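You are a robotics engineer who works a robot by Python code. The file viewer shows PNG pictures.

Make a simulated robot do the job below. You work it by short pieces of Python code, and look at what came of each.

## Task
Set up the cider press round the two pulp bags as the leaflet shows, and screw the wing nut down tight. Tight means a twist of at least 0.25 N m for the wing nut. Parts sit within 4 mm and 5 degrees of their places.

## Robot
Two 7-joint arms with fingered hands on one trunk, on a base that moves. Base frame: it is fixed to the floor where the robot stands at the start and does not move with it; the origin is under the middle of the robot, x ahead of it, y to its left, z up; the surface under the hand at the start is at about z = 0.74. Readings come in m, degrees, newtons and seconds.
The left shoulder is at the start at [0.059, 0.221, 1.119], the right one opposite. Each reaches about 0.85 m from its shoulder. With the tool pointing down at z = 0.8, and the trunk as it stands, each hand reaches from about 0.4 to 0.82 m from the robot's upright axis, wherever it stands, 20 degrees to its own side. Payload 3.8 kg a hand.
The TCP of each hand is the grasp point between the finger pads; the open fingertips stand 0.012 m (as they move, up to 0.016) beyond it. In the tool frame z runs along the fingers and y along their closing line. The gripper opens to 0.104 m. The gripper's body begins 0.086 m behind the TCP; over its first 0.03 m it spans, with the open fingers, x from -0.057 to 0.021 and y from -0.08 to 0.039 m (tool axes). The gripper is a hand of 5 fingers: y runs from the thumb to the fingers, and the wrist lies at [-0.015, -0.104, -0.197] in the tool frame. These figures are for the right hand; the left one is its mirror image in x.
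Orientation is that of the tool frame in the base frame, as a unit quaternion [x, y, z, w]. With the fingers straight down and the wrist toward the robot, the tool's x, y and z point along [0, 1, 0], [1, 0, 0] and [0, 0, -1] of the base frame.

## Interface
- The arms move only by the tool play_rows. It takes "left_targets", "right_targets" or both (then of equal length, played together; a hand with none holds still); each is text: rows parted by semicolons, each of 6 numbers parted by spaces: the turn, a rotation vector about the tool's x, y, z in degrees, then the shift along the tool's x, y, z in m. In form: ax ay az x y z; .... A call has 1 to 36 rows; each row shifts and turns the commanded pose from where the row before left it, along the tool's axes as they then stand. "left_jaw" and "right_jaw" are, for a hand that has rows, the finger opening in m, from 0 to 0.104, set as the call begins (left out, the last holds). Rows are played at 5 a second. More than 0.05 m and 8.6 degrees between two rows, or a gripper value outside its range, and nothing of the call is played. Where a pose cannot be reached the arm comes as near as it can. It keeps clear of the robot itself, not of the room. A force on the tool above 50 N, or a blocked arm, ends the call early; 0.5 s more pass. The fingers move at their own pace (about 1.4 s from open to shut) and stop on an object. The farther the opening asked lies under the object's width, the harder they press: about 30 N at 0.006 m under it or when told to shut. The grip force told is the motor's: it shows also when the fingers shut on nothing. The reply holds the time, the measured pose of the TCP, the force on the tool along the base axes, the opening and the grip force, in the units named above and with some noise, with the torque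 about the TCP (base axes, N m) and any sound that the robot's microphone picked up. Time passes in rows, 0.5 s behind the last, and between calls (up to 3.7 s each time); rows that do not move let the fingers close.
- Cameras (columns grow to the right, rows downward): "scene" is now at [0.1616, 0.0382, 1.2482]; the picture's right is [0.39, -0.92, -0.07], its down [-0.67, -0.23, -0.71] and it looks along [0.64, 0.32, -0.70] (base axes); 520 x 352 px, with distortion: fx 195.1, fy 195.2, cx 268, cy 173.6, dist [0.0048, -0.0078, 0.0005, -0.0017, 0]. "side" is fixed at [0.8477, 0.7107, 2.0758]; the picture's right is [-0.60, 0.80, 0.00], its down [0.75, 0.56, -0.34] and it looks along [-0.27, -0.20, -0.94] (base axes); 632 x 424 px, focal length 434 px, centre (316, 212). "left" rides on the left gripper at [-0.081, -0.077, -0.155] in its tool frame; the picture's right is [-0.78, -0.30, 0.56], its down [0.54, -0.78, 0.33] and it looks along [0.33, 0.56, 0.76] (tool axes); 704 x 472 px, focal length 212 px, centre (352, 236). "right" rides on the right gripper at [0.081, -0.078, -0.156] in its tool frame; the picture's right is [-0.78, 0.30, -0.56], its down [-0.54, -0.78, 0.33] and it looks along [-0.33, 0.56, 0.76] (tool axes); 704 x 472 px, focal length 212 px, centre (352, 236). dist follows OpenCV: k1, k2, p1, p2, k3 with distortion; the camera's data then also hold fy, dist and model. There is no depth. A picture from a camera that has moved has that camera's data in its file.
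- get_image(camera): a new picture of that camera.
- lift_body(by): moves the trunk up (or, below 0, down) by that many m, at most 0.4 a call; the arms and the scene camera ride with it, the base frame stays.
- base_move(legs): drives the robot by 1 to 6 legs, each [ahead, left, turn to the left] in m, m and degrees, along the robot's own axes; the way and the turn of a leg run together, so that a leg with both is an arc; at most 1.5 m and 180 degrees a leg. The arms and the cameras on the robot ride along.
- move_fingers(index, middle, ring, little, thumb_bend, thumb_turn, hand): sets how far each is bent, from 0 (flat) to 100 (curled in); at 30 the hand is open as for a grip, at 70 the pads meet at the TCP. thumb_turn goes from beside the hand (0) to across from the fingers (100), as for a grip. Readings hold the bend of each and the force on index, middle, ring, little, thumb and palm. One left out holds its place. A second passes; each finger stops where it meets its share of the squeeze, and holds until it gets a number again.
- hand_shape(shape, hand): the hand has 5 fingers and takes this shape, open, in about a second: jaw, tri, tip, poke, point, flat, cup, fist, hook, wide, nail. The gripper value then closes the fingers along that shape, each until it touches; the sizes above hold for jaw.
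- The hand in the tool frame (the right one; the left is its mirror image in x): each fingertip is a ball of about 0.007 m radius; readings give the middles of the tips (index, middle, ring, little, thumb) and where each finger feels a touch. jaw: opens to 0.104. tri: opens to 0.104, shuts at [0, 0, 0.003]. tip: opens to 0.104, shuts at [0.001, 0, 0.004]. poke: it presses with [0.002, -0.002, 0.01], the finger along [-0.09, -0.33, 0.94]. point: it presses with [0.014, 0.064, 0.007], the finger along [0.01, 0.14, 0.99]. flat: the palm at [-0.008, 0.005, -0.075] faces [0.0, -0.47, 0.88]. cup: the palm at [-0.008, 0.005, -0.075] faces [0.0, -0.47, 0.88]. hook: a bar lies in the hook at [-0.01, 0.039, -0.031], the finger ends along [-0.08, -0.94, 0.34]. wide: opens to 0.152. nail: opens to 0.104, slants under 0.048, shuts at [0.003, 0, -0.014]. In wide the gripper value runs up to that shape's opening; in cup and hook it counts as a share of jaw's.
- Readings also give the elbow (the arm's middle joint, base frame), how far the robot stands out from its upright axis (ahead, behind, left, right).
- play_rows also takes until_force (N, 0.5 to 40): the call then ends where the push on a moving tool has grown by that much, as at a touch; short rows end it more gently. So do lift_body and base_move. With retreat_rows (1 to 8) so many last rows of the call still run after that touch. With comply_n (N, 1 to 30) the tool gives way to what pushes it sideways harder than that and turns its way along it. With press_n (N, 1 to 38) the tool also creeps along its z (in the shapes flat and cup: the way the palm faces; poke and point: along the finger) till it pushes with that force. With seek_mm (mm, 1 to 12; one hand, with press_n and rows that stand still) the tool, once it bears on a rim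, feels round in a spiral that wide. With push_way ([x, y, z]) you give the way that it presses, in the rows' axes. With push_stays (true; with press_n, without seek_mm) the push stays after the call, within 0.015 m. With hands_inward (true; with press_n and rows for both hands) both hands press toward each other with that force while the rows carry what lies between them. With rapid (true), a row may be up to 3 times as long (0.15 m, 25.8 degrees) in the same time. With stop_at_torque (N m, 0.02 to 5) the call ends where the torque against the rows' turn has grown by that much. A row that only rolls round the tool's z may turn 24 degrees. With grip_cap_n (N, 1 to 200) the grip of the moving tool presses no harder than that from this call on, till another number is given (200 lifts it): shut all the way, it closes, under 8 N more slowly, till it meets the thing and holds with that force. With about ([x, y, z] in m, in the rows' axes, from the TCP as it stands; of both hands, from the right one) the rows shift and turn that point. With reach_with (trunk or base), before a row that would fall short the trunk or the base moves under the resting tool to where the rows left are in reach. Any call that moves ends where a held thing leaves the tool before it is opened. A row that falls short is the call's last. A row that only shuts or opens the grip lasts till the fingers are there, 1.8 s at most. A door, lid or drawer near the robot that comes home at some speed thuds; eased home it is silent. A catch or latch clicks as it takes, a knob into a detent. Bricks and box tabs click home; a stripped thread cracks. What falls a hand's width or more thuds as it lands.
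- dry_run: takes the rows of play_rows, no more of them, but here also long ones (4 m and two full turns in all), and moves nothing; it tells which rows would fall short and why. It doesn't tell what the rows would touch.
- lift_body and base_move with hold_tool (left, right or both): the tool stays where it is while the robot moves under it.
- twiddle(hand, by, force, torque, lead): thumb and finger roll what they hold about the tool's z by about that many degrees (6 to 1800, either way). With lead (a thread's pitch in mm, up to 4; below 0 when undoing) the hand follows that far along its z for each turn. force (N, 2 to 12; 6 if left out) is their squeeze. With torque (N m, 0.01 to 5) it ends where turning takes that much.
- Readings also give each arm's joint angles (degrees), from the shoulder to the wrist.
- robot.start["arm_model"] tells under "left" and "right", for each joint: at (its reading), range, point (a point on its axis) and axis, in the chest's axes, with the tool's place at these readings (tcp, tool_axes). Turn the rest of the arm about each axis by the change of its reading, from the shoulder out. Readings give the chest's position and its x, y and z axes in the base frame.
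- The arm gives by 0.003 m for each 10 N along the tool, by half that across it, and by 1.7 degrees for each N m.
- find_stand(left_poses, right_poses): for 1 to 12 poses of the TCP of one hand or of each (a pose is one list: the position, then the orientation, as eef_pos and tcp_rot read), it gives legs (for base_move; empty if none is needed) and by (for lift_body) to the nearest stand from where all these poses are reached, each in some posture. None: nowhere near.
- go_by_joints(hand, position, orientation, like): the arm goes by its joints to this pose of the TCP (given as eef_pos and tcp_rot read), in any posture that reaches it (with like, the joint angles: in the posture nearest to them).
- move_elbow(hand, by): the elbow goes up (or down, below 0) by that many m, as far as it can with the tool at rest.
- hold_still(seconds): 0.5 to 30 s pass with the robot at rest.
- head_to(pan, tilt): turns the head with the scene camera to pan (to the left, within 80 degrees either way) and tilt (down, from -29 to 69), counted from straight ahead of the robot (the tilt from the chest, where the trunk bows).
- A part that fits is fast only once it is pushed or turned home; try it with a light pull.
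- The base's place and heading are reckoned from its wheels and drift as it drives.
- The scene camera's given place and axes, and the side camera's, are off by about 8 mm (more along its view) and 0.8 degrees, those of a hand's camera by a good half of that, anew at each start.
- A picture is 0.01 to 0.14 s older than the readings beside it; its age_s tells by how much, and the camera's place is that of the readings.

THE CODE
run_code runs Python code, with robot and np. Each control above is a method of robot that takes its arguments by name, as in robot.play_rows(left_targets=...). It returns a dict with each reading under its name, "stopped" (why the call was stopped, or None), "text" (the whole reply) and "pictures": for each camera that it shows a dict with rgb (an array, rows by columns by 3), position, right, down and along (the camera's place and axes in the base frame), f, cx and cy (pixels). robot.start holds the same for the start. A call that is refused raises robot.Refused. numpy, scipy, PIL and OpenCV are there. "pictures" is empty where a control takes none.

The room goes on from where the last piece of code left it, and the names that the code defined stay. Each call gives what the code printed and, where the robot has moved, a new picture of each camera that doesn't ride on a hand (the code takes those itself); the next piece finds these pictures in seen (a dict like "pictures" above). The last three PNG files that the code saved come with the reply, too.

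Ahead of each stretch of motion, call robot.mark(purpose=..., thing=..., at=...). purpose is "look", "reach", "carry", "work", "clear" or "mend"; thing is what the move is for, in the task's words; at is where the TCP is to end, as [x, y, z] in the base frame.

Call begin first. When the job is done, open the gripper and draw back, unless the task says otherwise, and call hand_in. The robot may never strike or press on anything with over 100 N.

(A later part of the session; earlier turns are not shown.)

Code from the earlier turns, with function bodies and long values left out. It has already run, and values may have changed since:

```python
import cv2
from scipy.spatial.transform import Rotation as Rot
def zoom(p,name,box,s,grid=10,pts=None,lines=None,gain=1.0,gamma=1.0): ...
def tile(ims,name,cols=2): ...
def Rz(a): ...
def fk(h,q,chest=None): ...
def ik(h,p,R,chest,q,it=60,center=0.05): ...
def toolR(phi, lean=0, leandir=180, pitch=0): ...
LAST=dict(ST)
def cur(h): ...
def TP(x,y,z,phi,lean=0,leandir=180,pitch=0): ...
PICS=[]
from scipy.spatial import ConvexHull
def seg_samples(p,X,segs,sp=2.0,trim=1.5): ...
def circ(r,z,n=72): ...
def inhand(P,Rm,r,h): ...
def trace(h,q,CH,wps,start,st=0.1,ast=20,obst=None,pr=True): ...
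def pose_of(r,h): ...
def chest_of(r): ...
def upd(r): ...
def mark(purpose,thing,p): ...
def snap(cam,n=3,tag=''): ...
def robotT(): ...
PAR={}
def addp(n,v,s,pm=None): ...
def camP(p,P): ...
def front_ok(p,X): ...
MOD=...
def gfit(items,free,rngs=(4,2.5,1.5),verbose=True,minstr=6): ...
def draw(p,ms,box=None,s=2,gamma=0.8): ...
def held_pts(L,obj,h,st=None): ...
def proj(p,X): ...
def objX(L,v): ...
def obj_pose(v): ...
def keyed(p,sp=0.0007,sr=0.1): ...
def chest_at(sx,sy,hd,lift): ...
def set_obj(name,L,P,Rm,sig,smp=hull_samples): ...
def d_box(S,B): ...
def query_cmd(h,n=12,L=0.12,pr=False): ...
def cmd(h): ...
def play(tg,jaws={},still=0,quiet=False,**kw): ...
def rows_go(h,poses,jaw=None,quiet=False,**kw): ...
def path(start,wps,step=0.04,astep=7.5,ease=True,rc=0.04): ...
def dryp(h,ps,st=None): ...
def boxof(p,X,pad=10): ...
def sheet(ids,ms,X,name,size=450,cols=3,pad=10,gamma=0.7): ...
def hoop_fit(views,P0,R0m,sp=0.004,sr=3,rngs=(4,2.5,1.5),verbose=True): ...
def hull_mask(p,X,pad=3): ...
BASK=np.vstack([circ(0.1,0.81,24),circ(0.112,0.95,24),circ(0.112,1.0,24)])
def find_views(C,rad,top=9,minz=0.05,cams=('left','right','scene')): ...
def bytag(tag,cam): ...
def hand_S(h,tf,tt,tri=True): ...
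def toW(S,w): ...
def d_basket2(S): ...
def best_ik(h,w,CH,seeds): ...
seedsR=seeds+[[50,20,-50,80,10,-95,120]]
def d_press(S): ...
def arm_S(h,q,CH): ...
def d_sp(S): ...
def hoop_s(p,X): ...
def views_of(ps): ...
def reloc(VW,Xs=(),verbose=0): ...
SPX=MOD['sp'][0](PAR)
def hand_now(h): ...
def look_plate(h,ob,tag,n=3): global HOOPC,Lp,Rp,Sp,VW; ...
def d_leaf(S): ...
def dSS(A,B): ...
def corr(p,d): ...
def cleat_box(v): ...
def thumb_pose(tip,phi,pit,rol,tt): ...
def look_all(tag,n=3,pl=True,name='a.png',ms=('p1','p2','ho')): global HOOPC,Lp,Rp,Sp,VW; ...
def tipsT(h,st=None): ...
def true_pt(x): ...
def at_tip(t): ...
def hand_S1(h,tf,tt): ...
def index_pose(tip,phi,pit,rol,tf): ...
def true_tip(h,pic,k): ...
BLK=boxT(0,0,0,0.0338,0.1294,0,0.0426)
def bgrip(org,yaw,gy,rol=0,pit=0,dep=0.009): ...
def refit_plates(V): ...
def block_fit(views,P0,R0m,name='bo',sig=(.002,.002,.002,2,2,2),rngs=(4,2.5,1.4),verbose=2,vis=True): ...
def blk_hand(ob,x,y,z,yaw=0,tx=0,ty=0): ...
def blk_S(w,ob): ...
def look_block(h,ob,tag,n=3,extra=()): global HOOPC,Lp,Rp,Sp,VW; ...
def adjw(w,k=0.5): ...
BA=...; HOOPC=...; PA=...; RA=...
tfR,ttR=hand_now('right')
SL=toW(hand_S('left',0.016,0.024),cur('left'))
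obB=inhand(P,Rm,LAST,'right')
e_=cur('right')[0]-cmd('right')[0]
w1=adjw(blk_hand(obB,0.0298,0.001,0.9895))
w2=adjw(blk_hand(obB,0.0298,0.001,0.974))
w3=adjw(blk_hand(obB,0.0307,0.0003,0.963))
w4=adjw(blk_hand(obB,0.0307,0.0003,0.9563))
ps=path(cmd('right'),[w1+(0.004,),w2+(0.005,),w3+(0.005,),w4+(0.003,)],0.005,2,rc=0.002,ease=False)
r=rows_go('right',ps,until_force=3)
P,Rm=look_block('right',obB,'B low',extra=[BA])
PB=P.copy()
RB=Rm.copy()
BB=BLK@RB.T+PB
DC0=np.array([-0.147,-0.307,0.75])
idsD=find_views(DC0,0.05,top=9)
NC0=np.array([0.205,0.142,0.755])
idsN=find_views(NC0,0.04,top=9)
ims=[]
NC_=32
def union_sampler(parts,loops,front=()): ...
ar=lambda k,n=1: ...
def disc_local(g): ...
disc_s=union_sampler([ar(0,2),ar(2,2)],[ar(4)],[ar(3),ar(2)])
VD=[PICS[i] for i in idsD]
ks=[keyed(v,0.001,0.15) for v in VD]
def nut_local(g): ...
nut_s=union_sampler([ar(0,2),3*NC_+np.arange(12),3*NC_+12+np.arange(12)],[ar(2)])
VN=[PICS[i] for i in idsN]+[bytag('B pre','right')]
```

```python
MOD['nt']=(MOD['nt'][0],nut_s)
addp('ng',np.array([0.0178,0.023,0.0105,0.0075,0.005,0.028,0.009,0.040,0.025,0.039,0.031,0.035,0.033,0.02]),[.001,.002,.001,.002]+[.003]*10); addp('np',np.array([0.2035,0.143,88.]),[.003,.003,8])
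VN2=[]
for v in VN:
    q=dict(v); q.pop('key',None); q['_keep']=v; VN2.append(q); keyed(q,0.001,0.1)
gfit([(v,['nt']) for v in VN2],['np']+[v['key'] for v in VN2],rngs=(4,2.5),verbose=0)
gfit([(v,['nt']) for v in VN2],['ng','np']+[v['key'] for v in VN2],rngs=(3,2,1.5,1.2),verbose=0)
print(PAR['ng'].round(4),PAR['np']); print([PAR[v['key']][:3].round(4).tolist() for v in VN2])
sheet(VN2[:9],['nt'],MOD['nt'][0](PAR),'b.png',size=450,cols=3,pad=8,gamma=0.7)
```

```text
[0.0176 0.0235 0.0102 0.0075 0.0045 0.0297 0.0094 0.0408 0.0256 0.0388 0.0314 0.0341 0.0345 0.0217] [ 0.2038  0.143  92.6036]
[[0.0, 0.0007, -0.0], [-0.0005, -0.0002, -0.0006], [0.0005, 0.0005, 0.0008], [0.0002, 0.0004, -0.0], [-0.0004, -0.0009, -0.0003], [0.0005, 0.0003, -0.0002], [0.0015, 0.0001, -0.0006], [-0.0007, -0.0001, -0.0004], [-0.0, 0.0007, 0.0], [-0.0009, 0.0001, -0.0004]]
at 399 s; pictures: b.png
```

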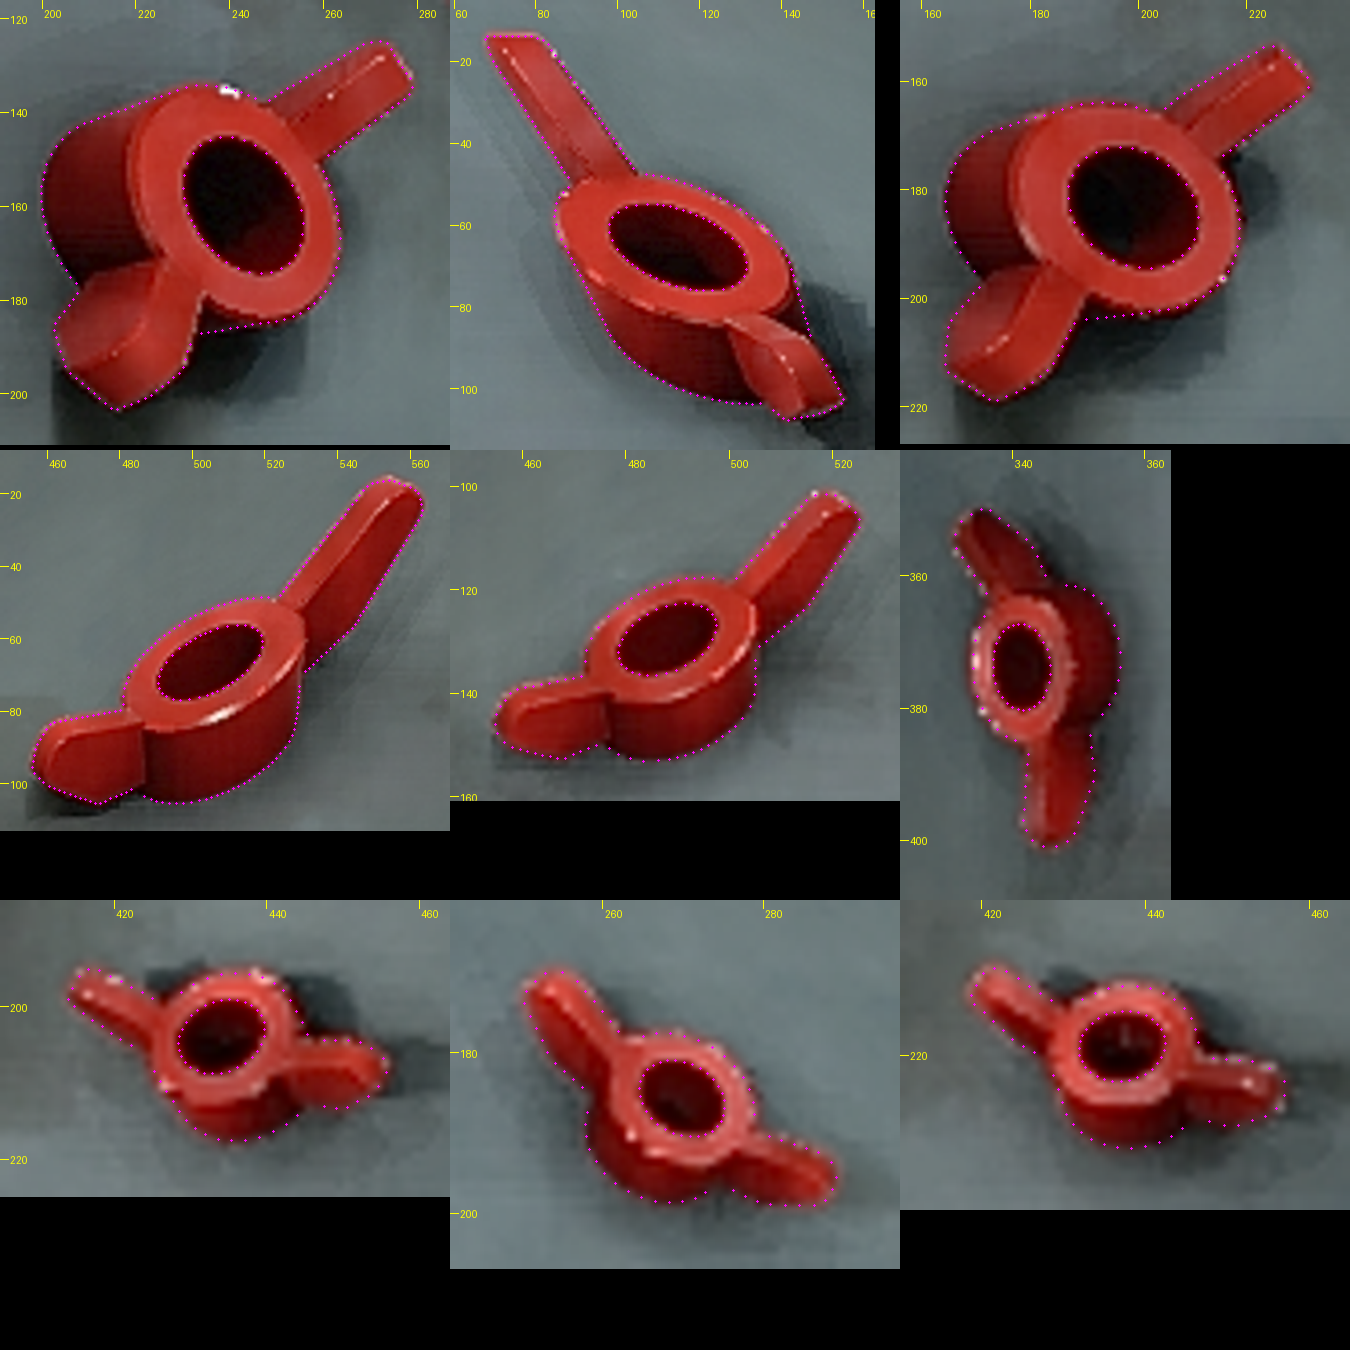

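```python
DL=disc_local(PAR['dg']); NL=nut_local(PAR['ng'])
def dgrip(x,y,z0,phi,pit=0,rol=0,h=0.0178,yo=0.0):
    R=toolR(phi)@Rot.from_euler('xy',[-pit,rol],degrees=True).as_matrix(); return np.array([x,y,z0+h])-R@[0,yo,0.0035],R
CH=chest_of(LAST); print(CH[0]); rb=robotT(); print(rb, LAST['trunk travel left (down, up)'])
for lift in(-0.035,0.02,0.06):
    CHl=chest_at(*rb,lift)
    for phi in(0,30,50,70,90,110):
        w=dgrip(*PAR['dp'],0.7397,phi); wp=dgrip(0,0,1.0,phi); wh=dgrip(0,0,1.07,phi)
        print(lift,phi,best_ik('right',w,CHl,seedsR),best_ik('right',wp,CHl,seedsR)[0].round(),best_ik('right',wh,CHl,seedsR)[0].round())
```

```text
[-0.4406 -0.0102  1.0879]
[-0.4735 -0.0048 -4.6988] [-0.163, 0.293]
-0.035 0 (np.float64(-57.08702193816716), array([ 31., 108., -55., 144.,  21., -41.,  81.])) 23.0 21.0
-0.035 30 (np.float64(2.6563390593868994), array([ 24., 113., -48., 141.,  52., -15.,  31.])) 30.0 28.0
-0.035 50 (np.float64(9.502297604097171), array([ 30., 108., -50., 134., 109., -22., -42.])) 34.0 31.0
-0.035 70 (np.float64(16.502781131697553), array([ 30., 102., -45., 127., 121., -38., -68.])) 35.0 31.0
-0.035 90 (np.float64(22.95525219337078), array([ 12.,  94., -23., 121., 121., -56., -82.])) 31.0 27.0
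-0.035 110 (np.float64(28.260121669441997), array([ 23.,  78., -25., 116., 110., -80., -90.])) 24.0 19.0
0.02 0 (np.float64(5.594123223932093), array([ -6.,  94., -30., 138.,  12., -43.,  82.])) 23.0 23.0
0.02 30 (np.float64(12.839912251711105), array([  4.,  99., -38., 131.,  42., -18.,  32.])) 33.0 31.0
0.02 50 (np.float64(19.395165264962756), array([ -3.,  97., -28., 125.,  98., -20., -38.])) 36.0 35.0
0.02 70 (np.float64(26.32615723442422), array([ -5.,  86., -17., 118., 108., -43., -65.])) 40.0 35.0
0.02 90 (np.float64(32.88402268023771), array([  8.,  73., -22., 111., 103., -66., -80.])) 36.0 30.0
0.02 110 (np.float64(38.409041098997285), array([ 34.,  72., -47., 106., 107., -76., -95.])) 27.0 23.0
0.06 0 (np.float64(13.652931333967048), array([-19.,  77., -20., 130.,  13., -45.,  65.])) 23.0 24.0
0.06 30 (np.float64(20.558367003769238), array([ -9.,  86., -28., 123.,  46., -22.,  19.])) 34.0 33.0
0.06 50 (np.float64(26.97698913994657), array([ -6.,  82., -26., 117.,  88., -29., -38.])) 38.0 38.0
0.06 70 (np.float64(33.90767956467796), array([ -2.,  72., -22., 110.,  98., -49., -66.])) 44.0 38.0
0.06 90 (np.float64(40.59207935215059), array([ 10.,  66., -28., 103.,  99., -66., -83.])) 39.0 33.0
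0.06 110 (np.float64(41.925846011740575), array([ 36.,  67., -56.,  98., 105., -73., -99.])) 29.0 25.0
at 399 s; pictures: none, as the robot has not moved
```

```python
stR=query_cmd('right',pr=True); qR=np.radians(LAST['right_joint angles'])
wD=dgrip(*PAR['dp'],0.7397,85); wDpre=(wD[0]+[0,0,0.06],wD[1])
ps1=[stR,stR,(stR[0]+[0,0.0005,0.009],stR[1]),(stR[0]+[0,0.001,0.03],stR[1]),(stR[0]+[0,0.001,0.06],stR[1]),(stR[0]+[-0.002,-0.002,0.088],stR[1])]
wps=[TP(0.0,-0.09,1.09,20),TP(-0.1,-0.26,1.0,68),wDpre]
ps2=path(ps1[-1],wps,0.04,7.5,rc=0.05)
q=qR
for w in ps1+ps2+[wD]:
    S=toW(hand_S('right',0.03,0.031,False),w); q,e,m_=ik('right',*w,CH,q,it=25); A_=arm_S('right',q,CH)
    print(w[0].round(3),'sp %.0f press %.0f A %.0f | arm press %.0f'%(d_sp(S)*1e3,d_press(S).min()*1e3,d_box(S,BA).min()*1e3,d_press(A_).min()*1e3),round(m_),np.degrees(q).round(),fk('right',q,CH)[2][3].round(2))
print(dryp('right',ps1+ps2+[wD]))
```

```text
cmd right 12 [0.0311 0.0285 0.9951] meas-cmd mm [1.5 0.4 0.9] deg [-0.05  0.01  0.3 ] res 0.09
[0.031 0.028 0.995] sp 7 press -1 A 8 | arm press 107 26 [119.  13. -87.  97.  73. -89.  76.] [-0.15 -0.3   1.16]
[0.031 0.028 0.995] sp 7 press -1 A 8 | arm press 108 28 [122.  14. -90.  97.  76. -87.  77.] [-0.15 -0.3   1.18]
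[0.031 0.029 1.004] sp 9 press 8 A 9 | arm press 116 28 [124.  13. -90.  97.  77. -87.  77.] [-0.15 -0.3   1.18]
[0.031 0.029 1.025] sp 11 press 11 A 21 | arm press 136 28 [126.  13. -90.  95.  80. -87.  75.] [-0.16 -0.29  1.2 ]
[0.031 0.029 1.055] sp 11 press 11 A 48 | arm press 162 26 [129.  12. -88.  92.  83. -89.  73.] [-0.16 -0.29  1.21]
[0.029 0.026 1.083] sp 23 press 23 A 75 | arm press 188 25 [132.  12. -87.  89.  86. -90.  70.] [-0.17 -0.29  1.22]
[0.024 0.005 1.084] sp 20 press 20 A 75 | arm press 194 26 [131.  18. -86.  95.  85. -89.  68.] [-0.18 -0.32  1.22]
[ 0.014 -0.032  1.087] sp 35 press 35 A 76 | arm press 204 28 [129.  27. -83. 103.  86. -87.  61.] [-0.19 -0.36  1.2 ]
[ 0.004 -0.067  1.086] sp 51 press 51 A 76 | arm press 219 30 [126.  36. -80. 109.  87. -85.  54.] [-0.2  -0.4   1.18]
[-0.007 -0.098  1.081] sp 69 press 69 A 77 | arm press 236 30 [122.  44. -76. 114.  89. -83.  45.] [-0.22 -0.43  1.16]
[-0.021 -0.126  1.071] sp 88 press 77 A 72 | arm press 252 26 [118.  51. -73. 118.  92. -80.  35.] [-0.25 -0.46  1.14]
[-0.036 -0.151  1.058] sp 107 press 67 A 75 | arm press 262 23 [114.  58. -70. 121.  96. -78.  25.] [-0.27 -0.48  1.12]
[-0.051 -0.176  1.045] sp 129 press 67 A 87 | arm press 268 21 [109.  65. -66. 123. 101. -77.  13.] [-0.3  -0.5   1.11]
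[-0.065 -0.201  1.031] sp 154 press 79 A 103 | arm press 276 19 [104.  71. -63. 125. 107. -76.   1.] [-0.33 -0.51  1.09]
[-0.08  -0.226  1.018] sp 181 press 99 A 123 | arm press 287 19 [ 99.  77. -60. 125. 113. -75. -12.] [-0.35 -0.52  1.09]
[-0.094 -0.248  1.   ] sp 206 press 116 A 143 | arm press 294 19 [ 93.  82. -58. 125. 118. -75. -24.] [-0.38 -0.52  1.08]
[-0.105 -0.264  0.974] sp 225 press 131 A 158 | arm press 294 18 [ 89.  87. -58. 126. 121. -74. -35.] [-0.4  -0.53  1.08]
[-0.116 -0.275  0.941] sp 238 press 141 A 172 | arm press 288 17 [ 84.  91. -60. 127. 122. -71. -44.] [-0.42 -0.53  1.09]
[-0.125 -0.285  0.906] sp 247 press 150 A 182 | arm press 283 16 [ 80.  94. -63. 128. 122. -68. -52.] [-0.43 -0.53  1.09]
[-0.134 -0.294  0.871] sp 257 press 144 A 195 | arm press 281 16 [ 76.  95. -67. 128. 122. -65. -61.] [-0.44 -0.53  1.09]
[-0.144 -0.303  0.835] sp 266 press 145 A 214 | arm press 284 18 [ 72.  96. -70. 126. 121. -63. -69.] [-0.44 -0.53  1.09]
[-0.148 -0.307  0.821] sp 270 press 145 A 221 | arm press 286 18 [ 70.  96. -70. 126. 121. -62. -72.] [-0.44 -0.53  1.09]
[-0.148 -0.307  0.761] sp 270 press 141 A 241 | arm press 278 22 [ 64.  92. -74. 122. 117. -55. -76.] [-0.43 -0.53  1.08]
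every row is in reach
at 399 s; pictures: scene, side
```

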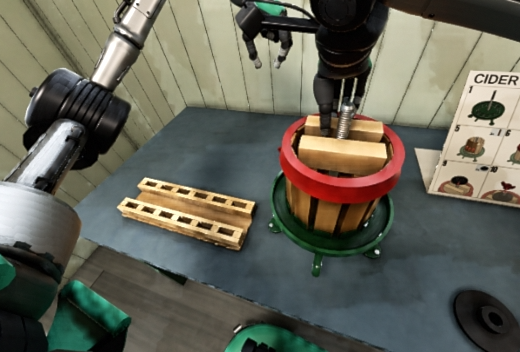

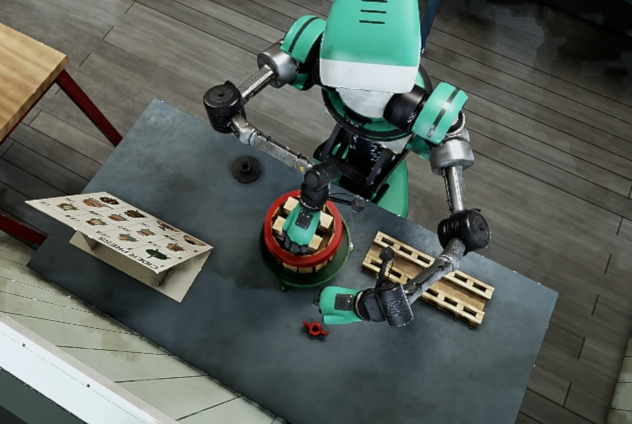

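```python
mark('clear','block',ps1[-1][0])
r=rows_go('right',ps1,jaw=0.047)
if not r['stopped']:
    Rq=snap('right',3,'B rest'); Lq=snap('left',3,'B rest')
    mark('reach','disc',wD[0])
    r=upd(robot.hand_shape(shape='tri',hand='right'))
    r=rows_go('right',ps2,jaw=0.062)
    Lp=snap('left',3,'disc pre'); Rp=snap('right',3,'disc pre'); Sp=snap('scene',3,'disc pre')
    VW=views_of([Lp,Rp,Sp]); Vq=views_of([Rq]); VL=[VW[0],VW[2],Vq[0]]; reloc(VL,[BA,BB])
    Ph,Rh=hoop_fit([hull_mask(hull_mask(v,BA,2),BB,2) for v in VL],np.r_[HOOPC,0.9828],np.eye(3),sr=0.5,rngs=(3,2,1.3),verbose=True); HOOPC=Ph[:2].copy()
    PA,RA=block_fit(VL,PA,RA,name='b1',sig=(.002,.002,.001,1,1,2),rngs=(3,2,1.4)); print(PA); BA=BLK@RA.T+PA
    PB,RB=block_fit([VL[0],hull_mask(VL[1],BA,1),VL[2]],PB,RB,name='b2',sig=(.002,.002,.001,1,1,2),rngs=(3,2,1.4)); print(PB); BB=BLK@RB.T+PB
    sheet([Lp,Sp,Rq],['b1','b2','ho'],np.vstack([circ(0.09,0.983),SPX]),'a.png',size=700,cols=2,pad=15)
    gfit([(VW[1],['tab','rim','dt'])],[VW[1]['key']],rngs=(4,3,2,1.5),verbose=2,minstr=4)
    print(true_tip('right',Rp,cur('right')[0]))
    draw(Rp,['dt','rim','tab'],None,1.6).save('b.png')
```

```text
right T [0.0283 0.0253 1.0829] phi 1.7 z [-0.052 -0.046 -0.998] F [0.6 0.1 0.4] M [ 0.02 -0.02  0.02] w 0.0473 g 0.0
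   q [122.8, 11.3, -76.7, 90.1, 76.5, -98.7, 69.0] ff [0.0, 0.1, 0.0, 0.0, 0.0, 0.1] bend [52.0, 52.0, 52.0, 52.0, 51.0, 100.0] elbow [-0.149 -0.285  1.183]
t 402.3 | right joints allow a turn about the tool's z of: [70.0, -130.0]
   err mm [-0.8 -1.2 -0.2] deg [-0.05  0.01  0.3 ]
right T [-0.1503 -0.3078  0.8214] phi 84.9 z [-0.    -0.002 -1.   ] F [ 0.8  0.5 -0.3] M [ 0.    0.03 -0.03] w 0.0609 g 0.0
   q [69.0, 96.7, -68.5, 126.5, 121.4, -61.8, -71.6] ff [0.0, 0.0, 0.1, 0.0, 0.0, 0.1] bend [46.0, 46.0, 95.0, 96.0, 48.0, 99.0] elbow [-0.444 -0.526  1.09 ]
t 406.9 | right joints allow a turn about the tool's z of: [50.0, -150.0]
   err mm [-2.6 -0.8  0.4] deg [-0.11  0.01 -0.1 ]
ho [ 0.0007  0.0014  0.9832  0.1157 -0.0591] sd [0.0001 0.0001 0.0001 0.0843 0.0885]
  left disc pre [('ho', 483, 0.24)]
  scene disc pre [('ho', 239, 0.28)]
  right B rest [('ho', 446, 0.26)]
b1 [-0.0314 -0.0006  0.9796 -0.0612 -1.2805  1.2394] sd [0.0001 0.0002 0.0001 0.1613 0.4016 0.0994]
  left disc pre [('b1', 155, 0.34)]
  scene disc pre [('b1', 130, 0.17)]
  right B rest [('b1', 156, 0.13)]
[-0.0309 -0.0006  0.9583]
b2 [ 0.0303  0.0007  0.9797 -0.2639 -0.1934  0.5503] sd [0.0001 0.0002 0.0002 0.202  0.2358 0.1108]
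  left disc pre [('b2', 168, 0.14)]
  scene disc pre [('b2', 72, 0.15)]
  right B rest [('b2', 108, 0.12)]
[0.0304 0.0006 0.9584]
pic140612099295616 [-0.0007  0.0005  0.001   0.0783  0.0996  0.1263] sd [0.0004 0.0002 0.0002 0.0427 0.0707 0.0493]
  right disc pre [('tab', 162, 0.33), ('rim', 196, 0.25), ('dt', 208, 0.3)]
(array([-0.1503, -0.3078,  0.8214]), array([-0.1501, -0.3075,  0.8203]))
at 407 s; pictures: scene, side, a.png, b.png
```

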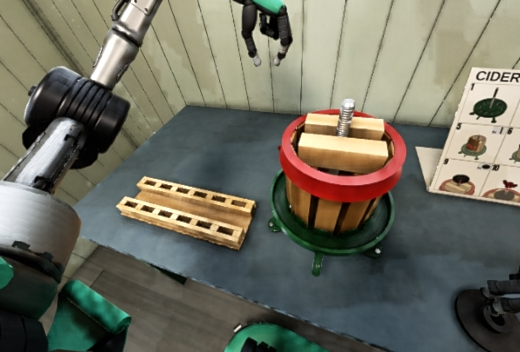

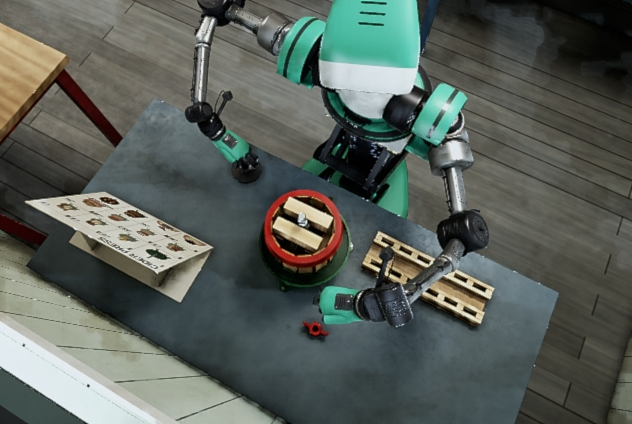

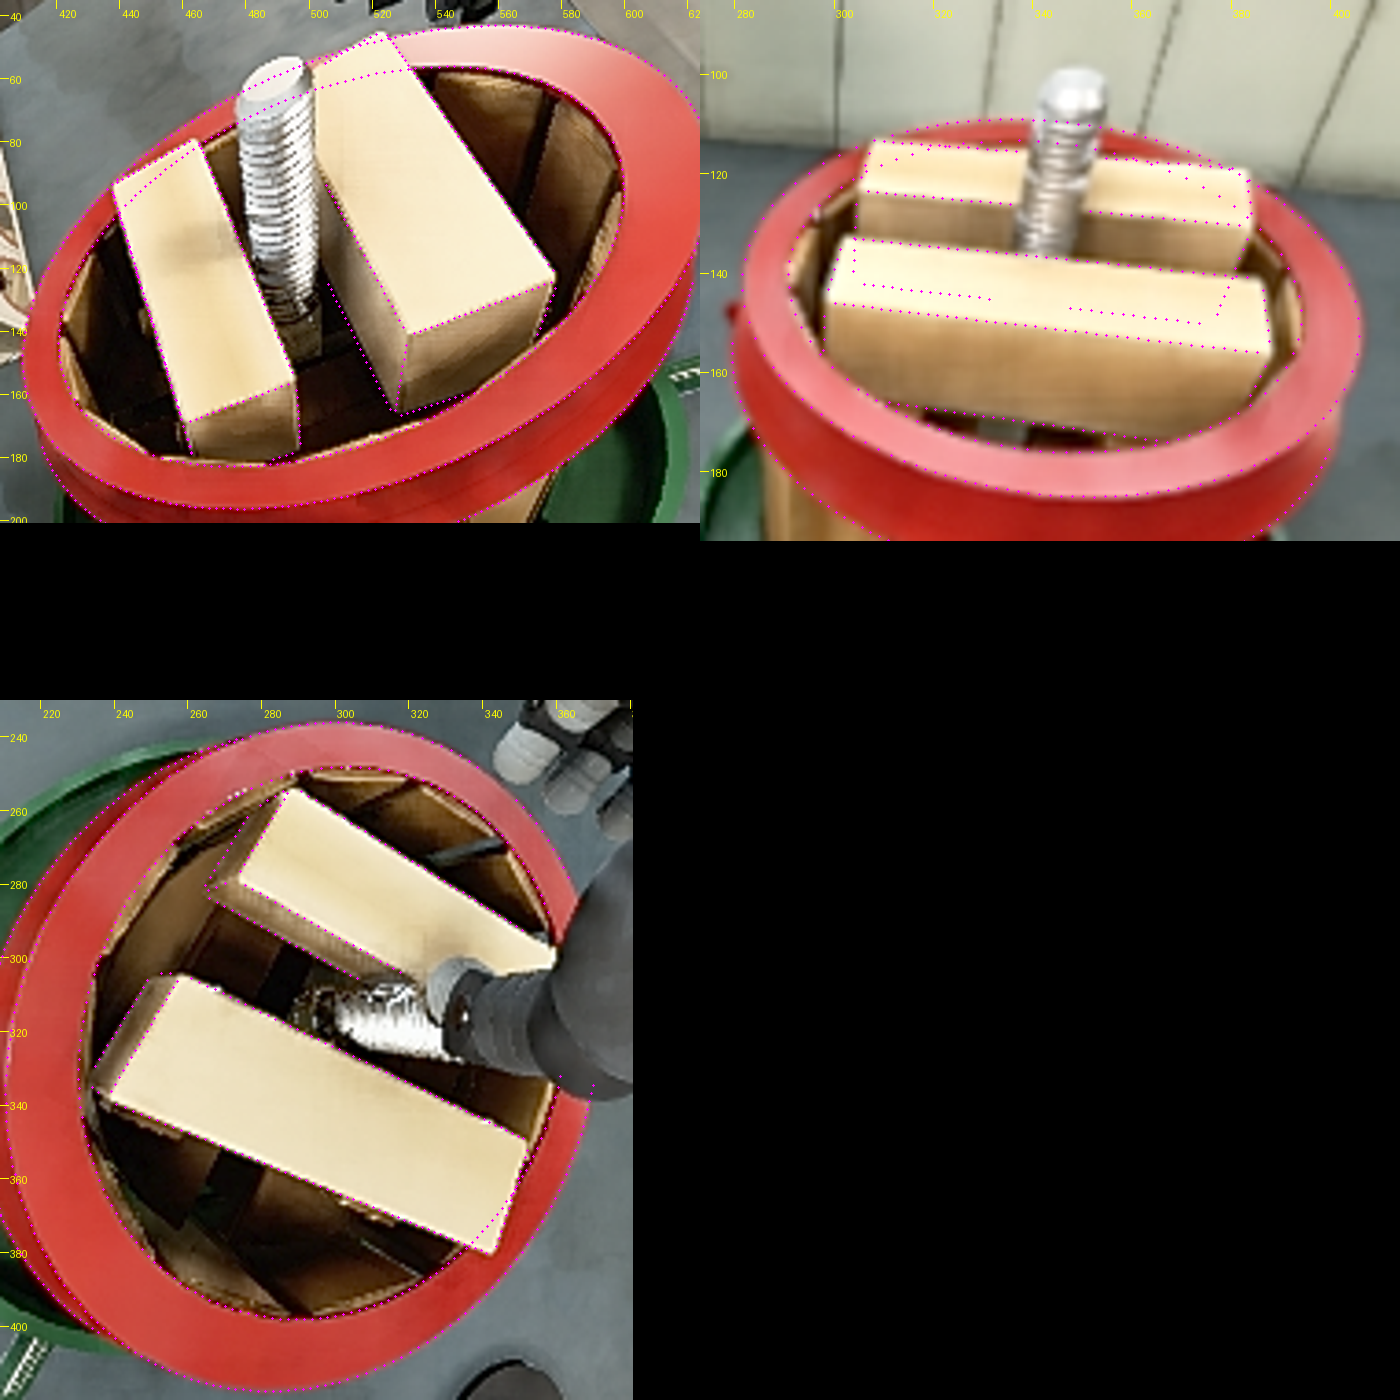

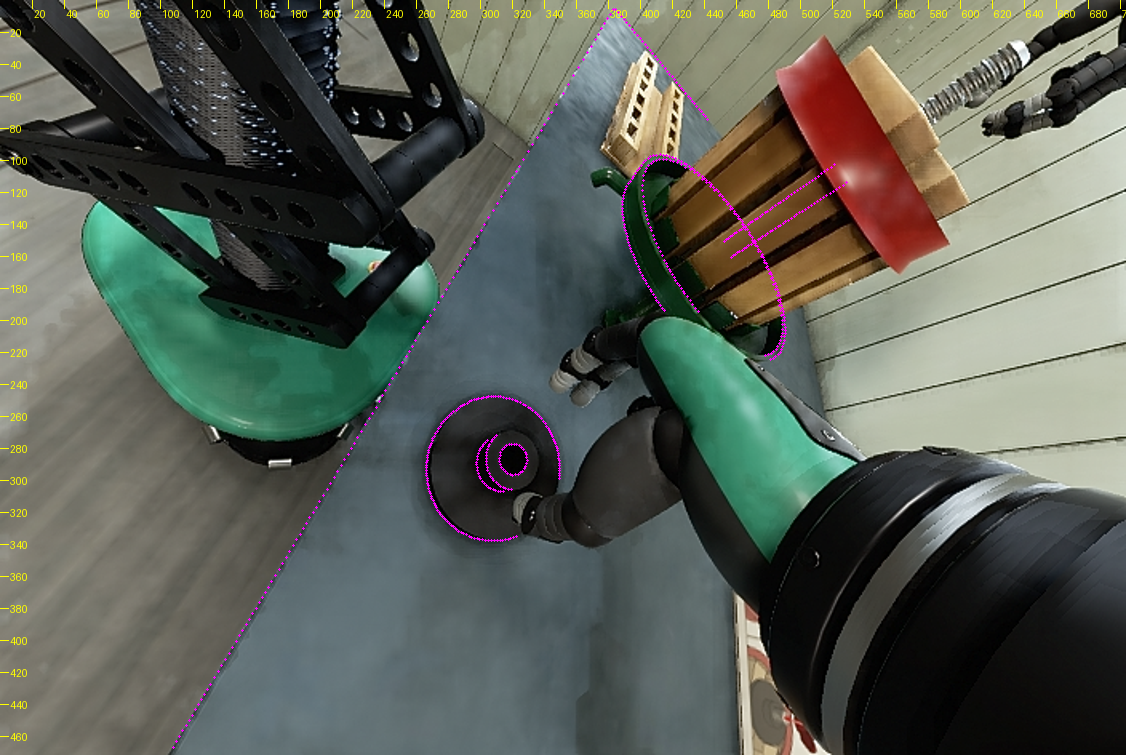

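```python
wg2=(wD[0]+[0.001,0.0,0.0012],wD[1])
ps=path(cmd('right'),[((wg2[0]+[0,0,0.014]),wg2[1],0.025),(wg2[0],wg2[1],0.008)],0.025,7.5,rc=0.005)
r=rows_go('right',ps)
def disc_fit(views,P0,R0m,name='do',sig=(.002,.002,.002,2,2,0.001),rngs=(4,2.5,1.4),verbose=2):
    c0=np.array([0,0,0.015]); R0m=Rot.align_vectors([R0m[:,2]],[[0,0,1]])[0].as_matrix(); set_obj(name,DL-c0,P0+R0m@c0,R0m,list(sig),disc_s)
    gfit([(v,[name]) for v in views],[name],rngs=rngs,verbose=verbose,minstr=4); P_,R_=obj_pose(PAR[name]); return P_-R_@c0,R_
if not r['stopped'] and np.linalg.norm(r['right_contact_force'])<2.5:
    er=cur('right')[0]+[0.0002,0.0003,-0.001]-wD[0]; print('true error',er)
    wg3=(wg2[0]-np.clip(er*0.7,-0.002,0.002),wg2[1])
    r=play({'right':[wg3]},{'right':0.0},grip_cap_n=25)
    print(r['right_fingertips'],r.get('right_touch'))
    ff=r['right_finger forces']
    if ff[4]>12 and min(ff[:2])>2:
        obD=inhand(np.r_[PAR['dp'],0.7397],np.eye(3),LAST,'right')
        stR=cmd('right')
        mark('carry','disc',dgrip(0,0,1.001,55)[0])
        r=rows_go('right',[(stR[0]+[0,0,0.006],stR[1]),(stR[0]+[0.0,0,0.02],stR[1]),(stR[0]+[0.001,0.0,0.045],stR[1])])
        Rp=snap('right',3,'disc up'); VW=views_of([Rp]); p,R=cur('right')
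        P,Rm=disc_fit(VW,p+R@obD[0],R@obD[1],sig=(.002,.002,.002,3,3,0.001),rngs=(5,3,2,1.4)); ob3=inhand(P,Rm,LAST,'right')
        print(obD[0],ob3[0],Rm[:,2])
        sheet([Rp],['do'],MOD['do'][0](PAR),'b.png',size=800,cols=1,pad=30,gamma=0.55)
```

```text
right T [-0.1469 -0.3069  0.7627] phi 84.9 z [-0.    -0.002 -1.   ] F [-0.4  0.1  0.8] M [0.   0.02 0.01] w 0.0609 g 0.1
   q [63.6, 92.7, -72.8, 122.6, 117.3, -55.3, -75.8] ff [0.0, 0.0, 0.1, 0.0, 0.0, 0.0] bend [46.0, 46.0, 95.0, 96.0, 48.0, 99.0] elbow [-0.426 -0.528  1.074]
t 408.9 | right joints allow a turn about the tool's z of: [40.0, -150.0]
   err mm [-0.2  0.1  0.5] deg [-0.11  0.01 -0.1 ]
true error [0.001  0.0004 0.0007]
right T [-0.1457 -0.3074  0.7631] phi 84.9 z [-0.    -0.002 -1.   ] F [-0.3  0.9  0.8] M [0.01 0.02 0.05] w 0.033 g 25.2
   q [63.5, 92.9, -72.9, 122.6, 117.4, -55.2, -76.0] ff [11.0, 9.4, 0.0, 0.1, 19.7, 0.0] bend [59.0, 59.0, 97.0, 98.0, 56.0, 100.0] elbow [-0.426 -0.528  1.074]
t 410.6 | right joints allow a turn about the tool's z of: [40.0, -150.0]
   err mm [ 1.6 -0.1  1.4] deg [-0.11  0.01 -0.1 ]
[[0.009, 0.0223, 0.004], [-0.0085, 0.0218, 0.003], [-0.0252, -0.0076, -0.0572], [-0.036, -0.0076, -0.0637], [-0.0004, -0.0249, 0.0021]] [[0.0075, 0.0184, 0.0053], [-0.0073, 0.0171, 0.0043], None, None, [0.0003, -0.0197, 0.0024]]
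right T [-0.1462 -0.3073  0.8068] phi 84.9 z [ 0.002 -0.002 -1.   ] F [-0.   0.5 -5.8] M [-0.03 -0.02 -0.03] w 0.0274 g 25.7
   q [66.4, 95.8, -68.4, 125.5, 120.4, -60.2, -72.8] ff [10.7, 10.9, 0.0, 0.1, 21.5, 0.0] bend [59.0, 59.0, 100.0, 100.0, 56.0, 100.0] elbow [-0.44  -0.527  1.086]
t 411.7 | right joints allow a turn about the tool's z of: [50.0, -150.0]
   err mm [ 0.1 -0.   0.1] deg [-0.13 -0.1  -0.1 ]
do [-0.1467 -0.3072  0.797   0.1579 -0.6914  0.    ] sd [0.0002 0.0001 0.0004 0.4826 0.5685 0.001 ]
  right disc up [('do', 181, 0.12)]
[0.0019 0.0003 0.0234] [0.0004 0.0002 0.0248] [-0.0121 -0.0028  0.9999]
at 412 s; pictures: scene, side, b.png
```

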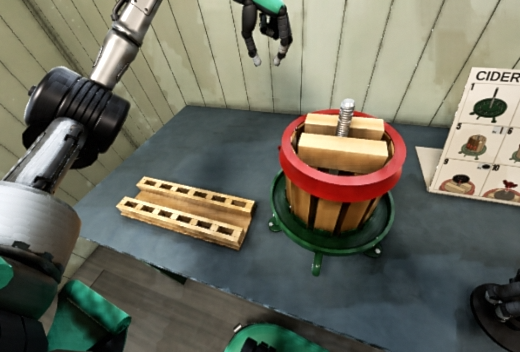

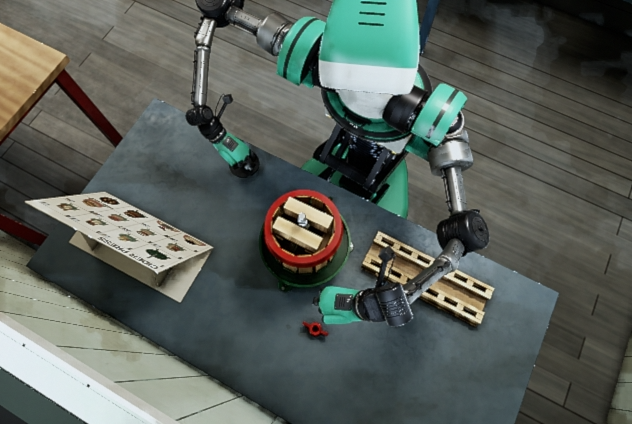

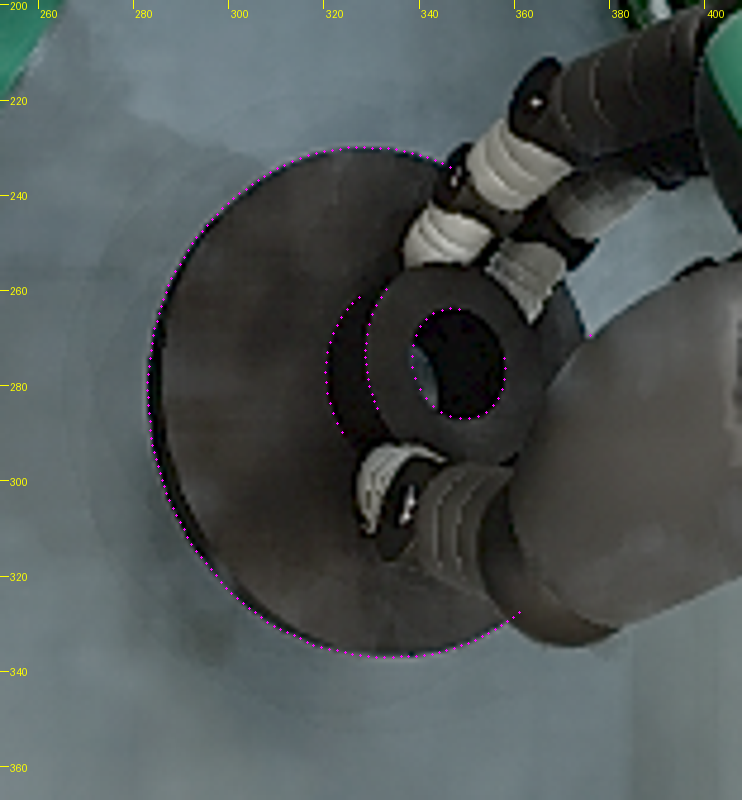

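```python
obD=ob3; stR=cmd('right'); tfR,ttR=hand_now('right'); qR=np.radians(LAST['right_joint angles']); CH=chest_of(LAST)
def disc_hand(ob,x,y,z,phi,tx=0,ty=0):
    R0=toolR(phi); ax=R0@ob[1][:,2]; tgt=Rot.from_rotvec(np.radians([tx,ty,0])).apply([0,0,1.]); R=Rot.align_vectors([tgt],[ax])[0].as_matrix()@R0
    return np.array([x,y,z])-R@ob[0],R
PHD=62
whov=disc_hand(obD,0,0,1.063,PHD)
wps=[(stR[0]+[0.008,0.012,0.08],stR[1]),disc_hand(obD,-0.075,-0.17,1.06,75),disc_hand(obD,-0.008,-0.018,1.082,PHD),whov+(0.018,)]
ps=path(stR,wps,0.035,7.5,rc=0.03)
def obj_S(L,w,ob): return np.c_[(L@ob[1].T+ob[0])@w[1].T+w[0],np.zeros(len(L))]
DLf=np.vstack([DL]+[circ(r_,0,24) for r_ in(0.0105,0.02,0.03,0.04)])
cl=[(round(d_press(toW(hand_S('right',tfR,ttR),w)).min()*1e3),round(min(d_press(obj_S(DLf,w,obD)).min(),d_box(obj_S(DLf,w,obD),BA).min())*1e3),round(dSS(toW(hand_S('right',tfR,ttR),w),SL)*1e3)) for w in ps]; print(cl)
d=dryp('right',ps); print(d,trace('right',qR,CH,wps,stR,pr=False))
def look_disc(h,ob,tag,n=3):
    global Lp,Rp,Sp,VW,HOOPC
    Lp=snap('left',n,tag); Rp=snap('right',n,tag); Sp=snap('scene',n,tag); p,R=cur(h)
    VW=views_of([Lp,Rp,Sp]); Xp=held_pts(DL,ob,h); reloc2(VW,[Xp])
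    P,Rm=disc_fit(VW,p+R@ob[0],R@ob[1],rngs=(4,3,2,1.4)); print('disc underside',P,'axis',Rm[:,2])
    sheet([Lp,Rp,Sp],['do','sp','b1','b2','ho'],np.vstack([circ(0.09,0.983),SPX,Xp]),'a.png',size=700,cols=2,pad=15,gamma=0.6)
    return P,Rm
def reloc2(V,Xs=(),verbose=0):
    """place each picture by the base, the hoop, the blocks and the spindle"""
    for v in V:
        q=v
        for X in Xs: q=hull_mask(q,X,2)
        qb=hull_mask(hull_mask(q,BA,2),BB,2)
        gfit([(hull_mask(q,BASK),['rim','tab','leaf']),(qb,['ho']),(q,['b1'] if v['cam']=='scene' else ['b1','b2']),(hull_mask(q,BA,1),['sp'])],[v['key']],rngs=(2.5,1.5),verbose=verbose)
if 'every row' in d and min(min(c) for c in cl)>=5:
    r=rows_go('right',ps)
    P,Rm=look_disc('right',obD,'disc hover')
```

```text
[(154, 146, 500), (157, 140, 485), (158, 134, 467), (149, 129, 444), (129, 125, 421), (113, 105, 399), (102, 85, 379), (96, 70, 360), (97, 69, 342), (99, 75, 320), (97, 68, 292), (83, 56, 259), (57, 28, 227), (40, 23, 194), (36, 21, 169), (27, 12, 154), (24, 8, 150)]
every row is in reach (array([ 1.9785,  0.4731, -1.1789,  1.6859,  1.7359, -1.3801,  0.1254]), np.float64(0.0), 17, np.float64(0.25))
right T [ 0.0002 -0.0023  1.0871] phi 61.8 z [-0.011 -0.002 -1.   ] F [-1.   0.3 -6.2] M [0.01 0.01 0.  ] w 0.0274 g 25.2
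   q [112.3, 26.3, -65.2, 96.4, 98.1, -81.0, 7.6] ff [12.9, 13.7, 0.0, 0.0, 23.5, 0.0] bend [59.0, 59.0, 100.0, 100.0, 56.0, 100.0] elbow [-0.158 -0.362  1.127]
t 415.6 | right joints allow a turn about the tool's z of: [150.0, -90.0]
   err mm [-0.4 -2.  -0.7] deg [-0.11 -0.   -0.22]
do [ 0.0005 -0.0004  1.0789  2.0257 -0.4416  0.    ] sd [0.0001 0.0001 0.0002 0.3129 0.3414 0.001 ]
  left disc hover [('do', 157, 0.38)]
  right disc hover [('do', 175, 0.26)]
  scene disc hover []
disc underside [0.0006 0.0002 1.0639] axis [-0.0077 -0.0353  0.9993]
at 416 s; pictures: scene, side, a.png
```

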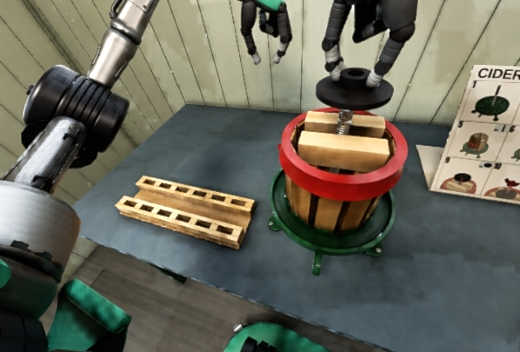

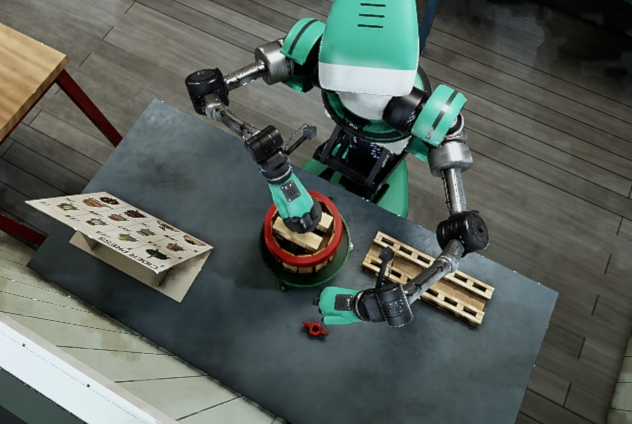

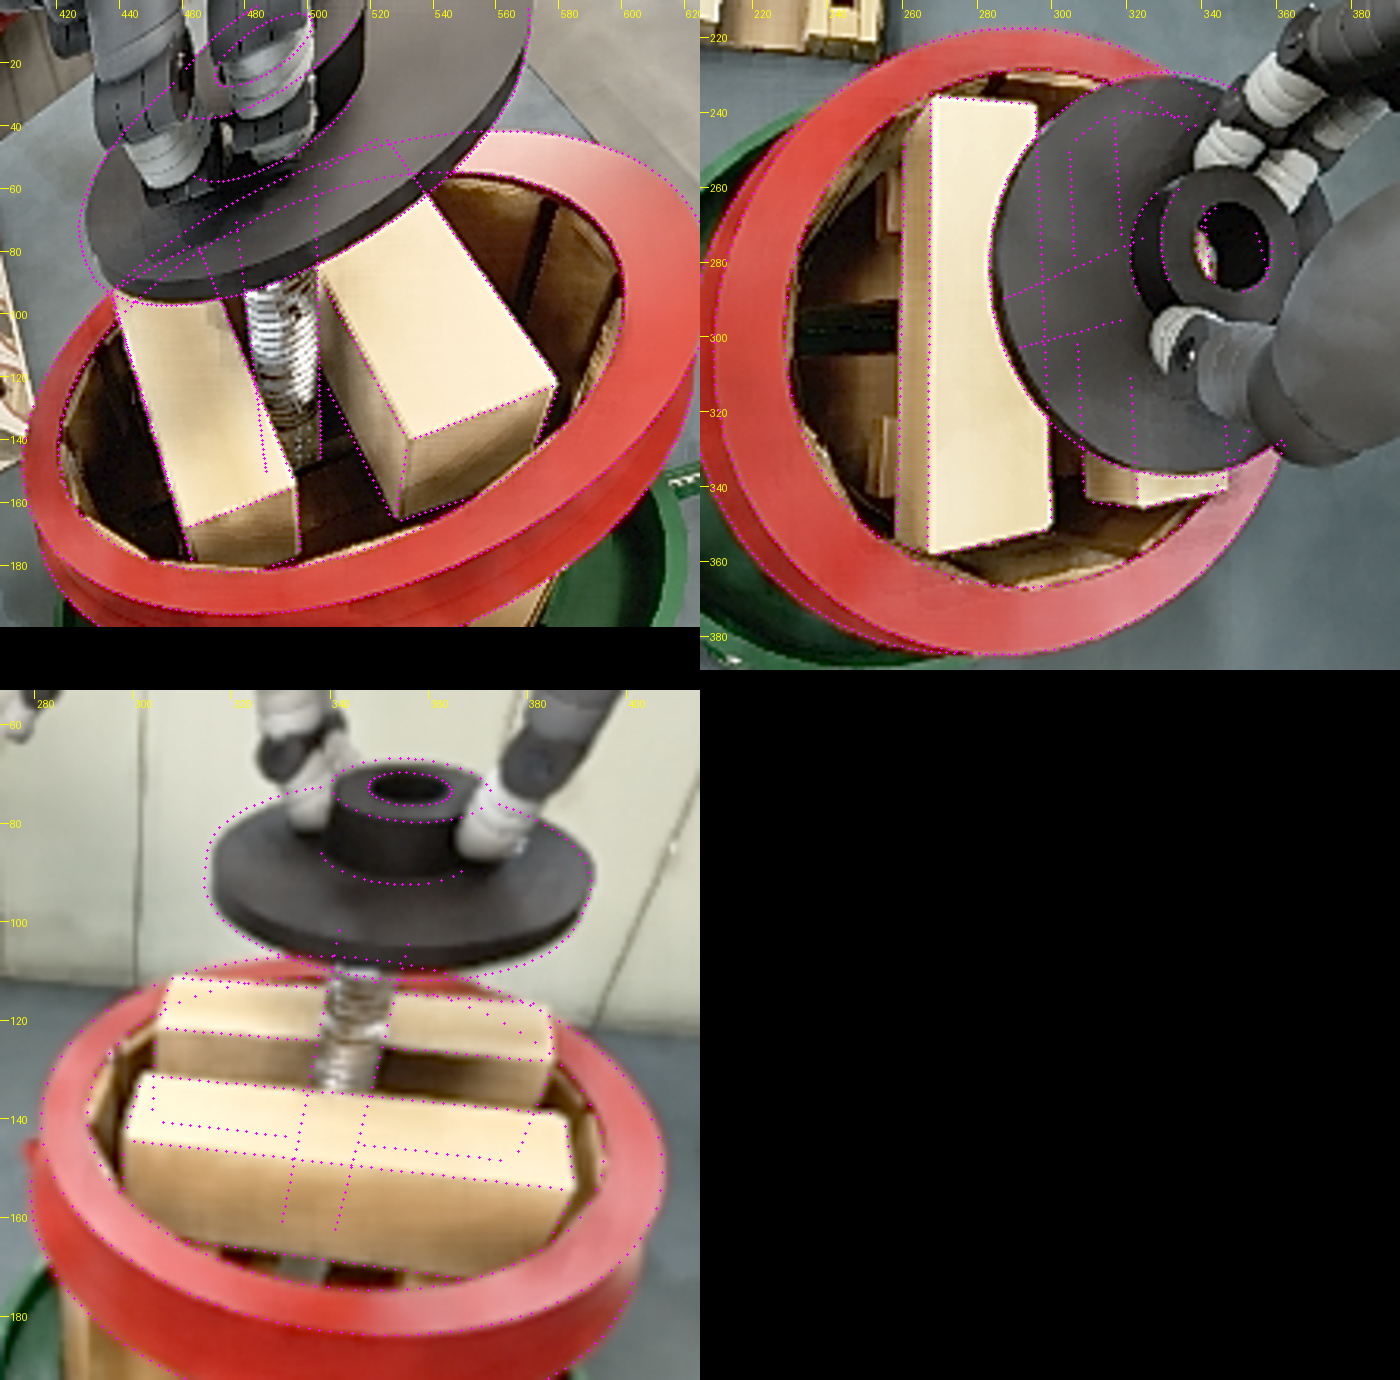

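```python
for v in VW: print(v['cam'],PAR[v['key']].round(4))
def finger_mask(p,h,grow=1.5,st=None):
    """mask only the fingers and hand of h, by my sphere model"""
    st=st or p['state']; t=np.array(st[h+'_fingertips']); S=toW(hand_S(h,t[:2,1].mean(),-t[4,1],st[h+'_shape']!='jaw'),pose_of(st,h)); c=camP(p,PAR)
    H_,W_=p['rgb'].shape[:2]; m=np.zeros((H_,W_),np.uint8); dz=(S[:,:3]-c['position'])@c['along']
    for s_,d_ in zip(S,dz):
        if d_<0.03: continue
        v=s_[:3]-c['position']; v/=np.linalg.norm(v); a=np.cross(v,[0.3,0.5,0.8]); a/=np.linalg.norm(a); b=np.cross(v,a); tt_=np.linspace(0,2*np.pi,12,endpoint=False)
        Q=s_[:3]+(s_[3]+0.002)*(np.cos(tt_)[:,None]*a+np.sin(tt_)[:,None]*b)
        if ((Q-c['position'])@c['along']).min()<0.02: continue
        cv2.fillConvexPoly(m,cv2.convexHull(np.clip(proj(c,Q),-3000,3000).round().astype(np.int32)),1)
    q=dict(p); m=cv2.dilate(m,np.ones((3,3),np.uint8))>0
    q['mask']=m if p.get('mask') is None else (m|(p['mask']>0)); return q
V2=[finger_mask(Lp,'right'),Rp,finger_mask(Sp,'right')]
addp('dg2',np.array([0.0498,0.0063,0.0197,0.0097,0.0255,0.0105]),[.001,.001,.001,.001,.001,.0005])
c0=np.array([0,0,0.015]); addp('do',np.r_[P+Rm@c0,0,0,0],[.002,.002,.002,3,3,0.001]); MOD['do']=(lambda P_:objX(disc_local(P_['dg2'])-[0,0,0.015],P_['do']),disc_s)
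gfit([(v,['do']) for v in V2],['do','dg2'],rngs=(3,2,1.5,1.2),verbose=2,minstr=5)
sheet([Lp,Rp,Sp],['do'],MOD['do'][0](PAR),'a.png',size=700,cols=2,pad=8,gamma=0.6)
```

```text
left [ 0.0007  0.0001  0.0013 -0.001   0.0024 -0.0004]
right [ 0.0009  0.0007  0.0022  0.0012 -0.0025  0.003 ]
scene [-0.0019 -0.0004  0.0003 -0.0004  0.0035  0.0037]
do [-0.0006 -0.0004  1.0793 -0.0442  1.304   0.    ] sd [0.0001 0.0001 0.0002 0.2181 0.2636 0.001 ]
dg2 [0.05   0.0074 0.0199 0.0103 0.0254 0.0105] sd [0.0001 0.0005 0.0002 0.0003 0.0002 0.0002]
  left disc hover [('do', 168, 0.1)]
  right disc hover [('do', 167, 0.1)]
  scene disc hover [('do', 123, 0.15)]
at 416 s; pictures: a.png
```

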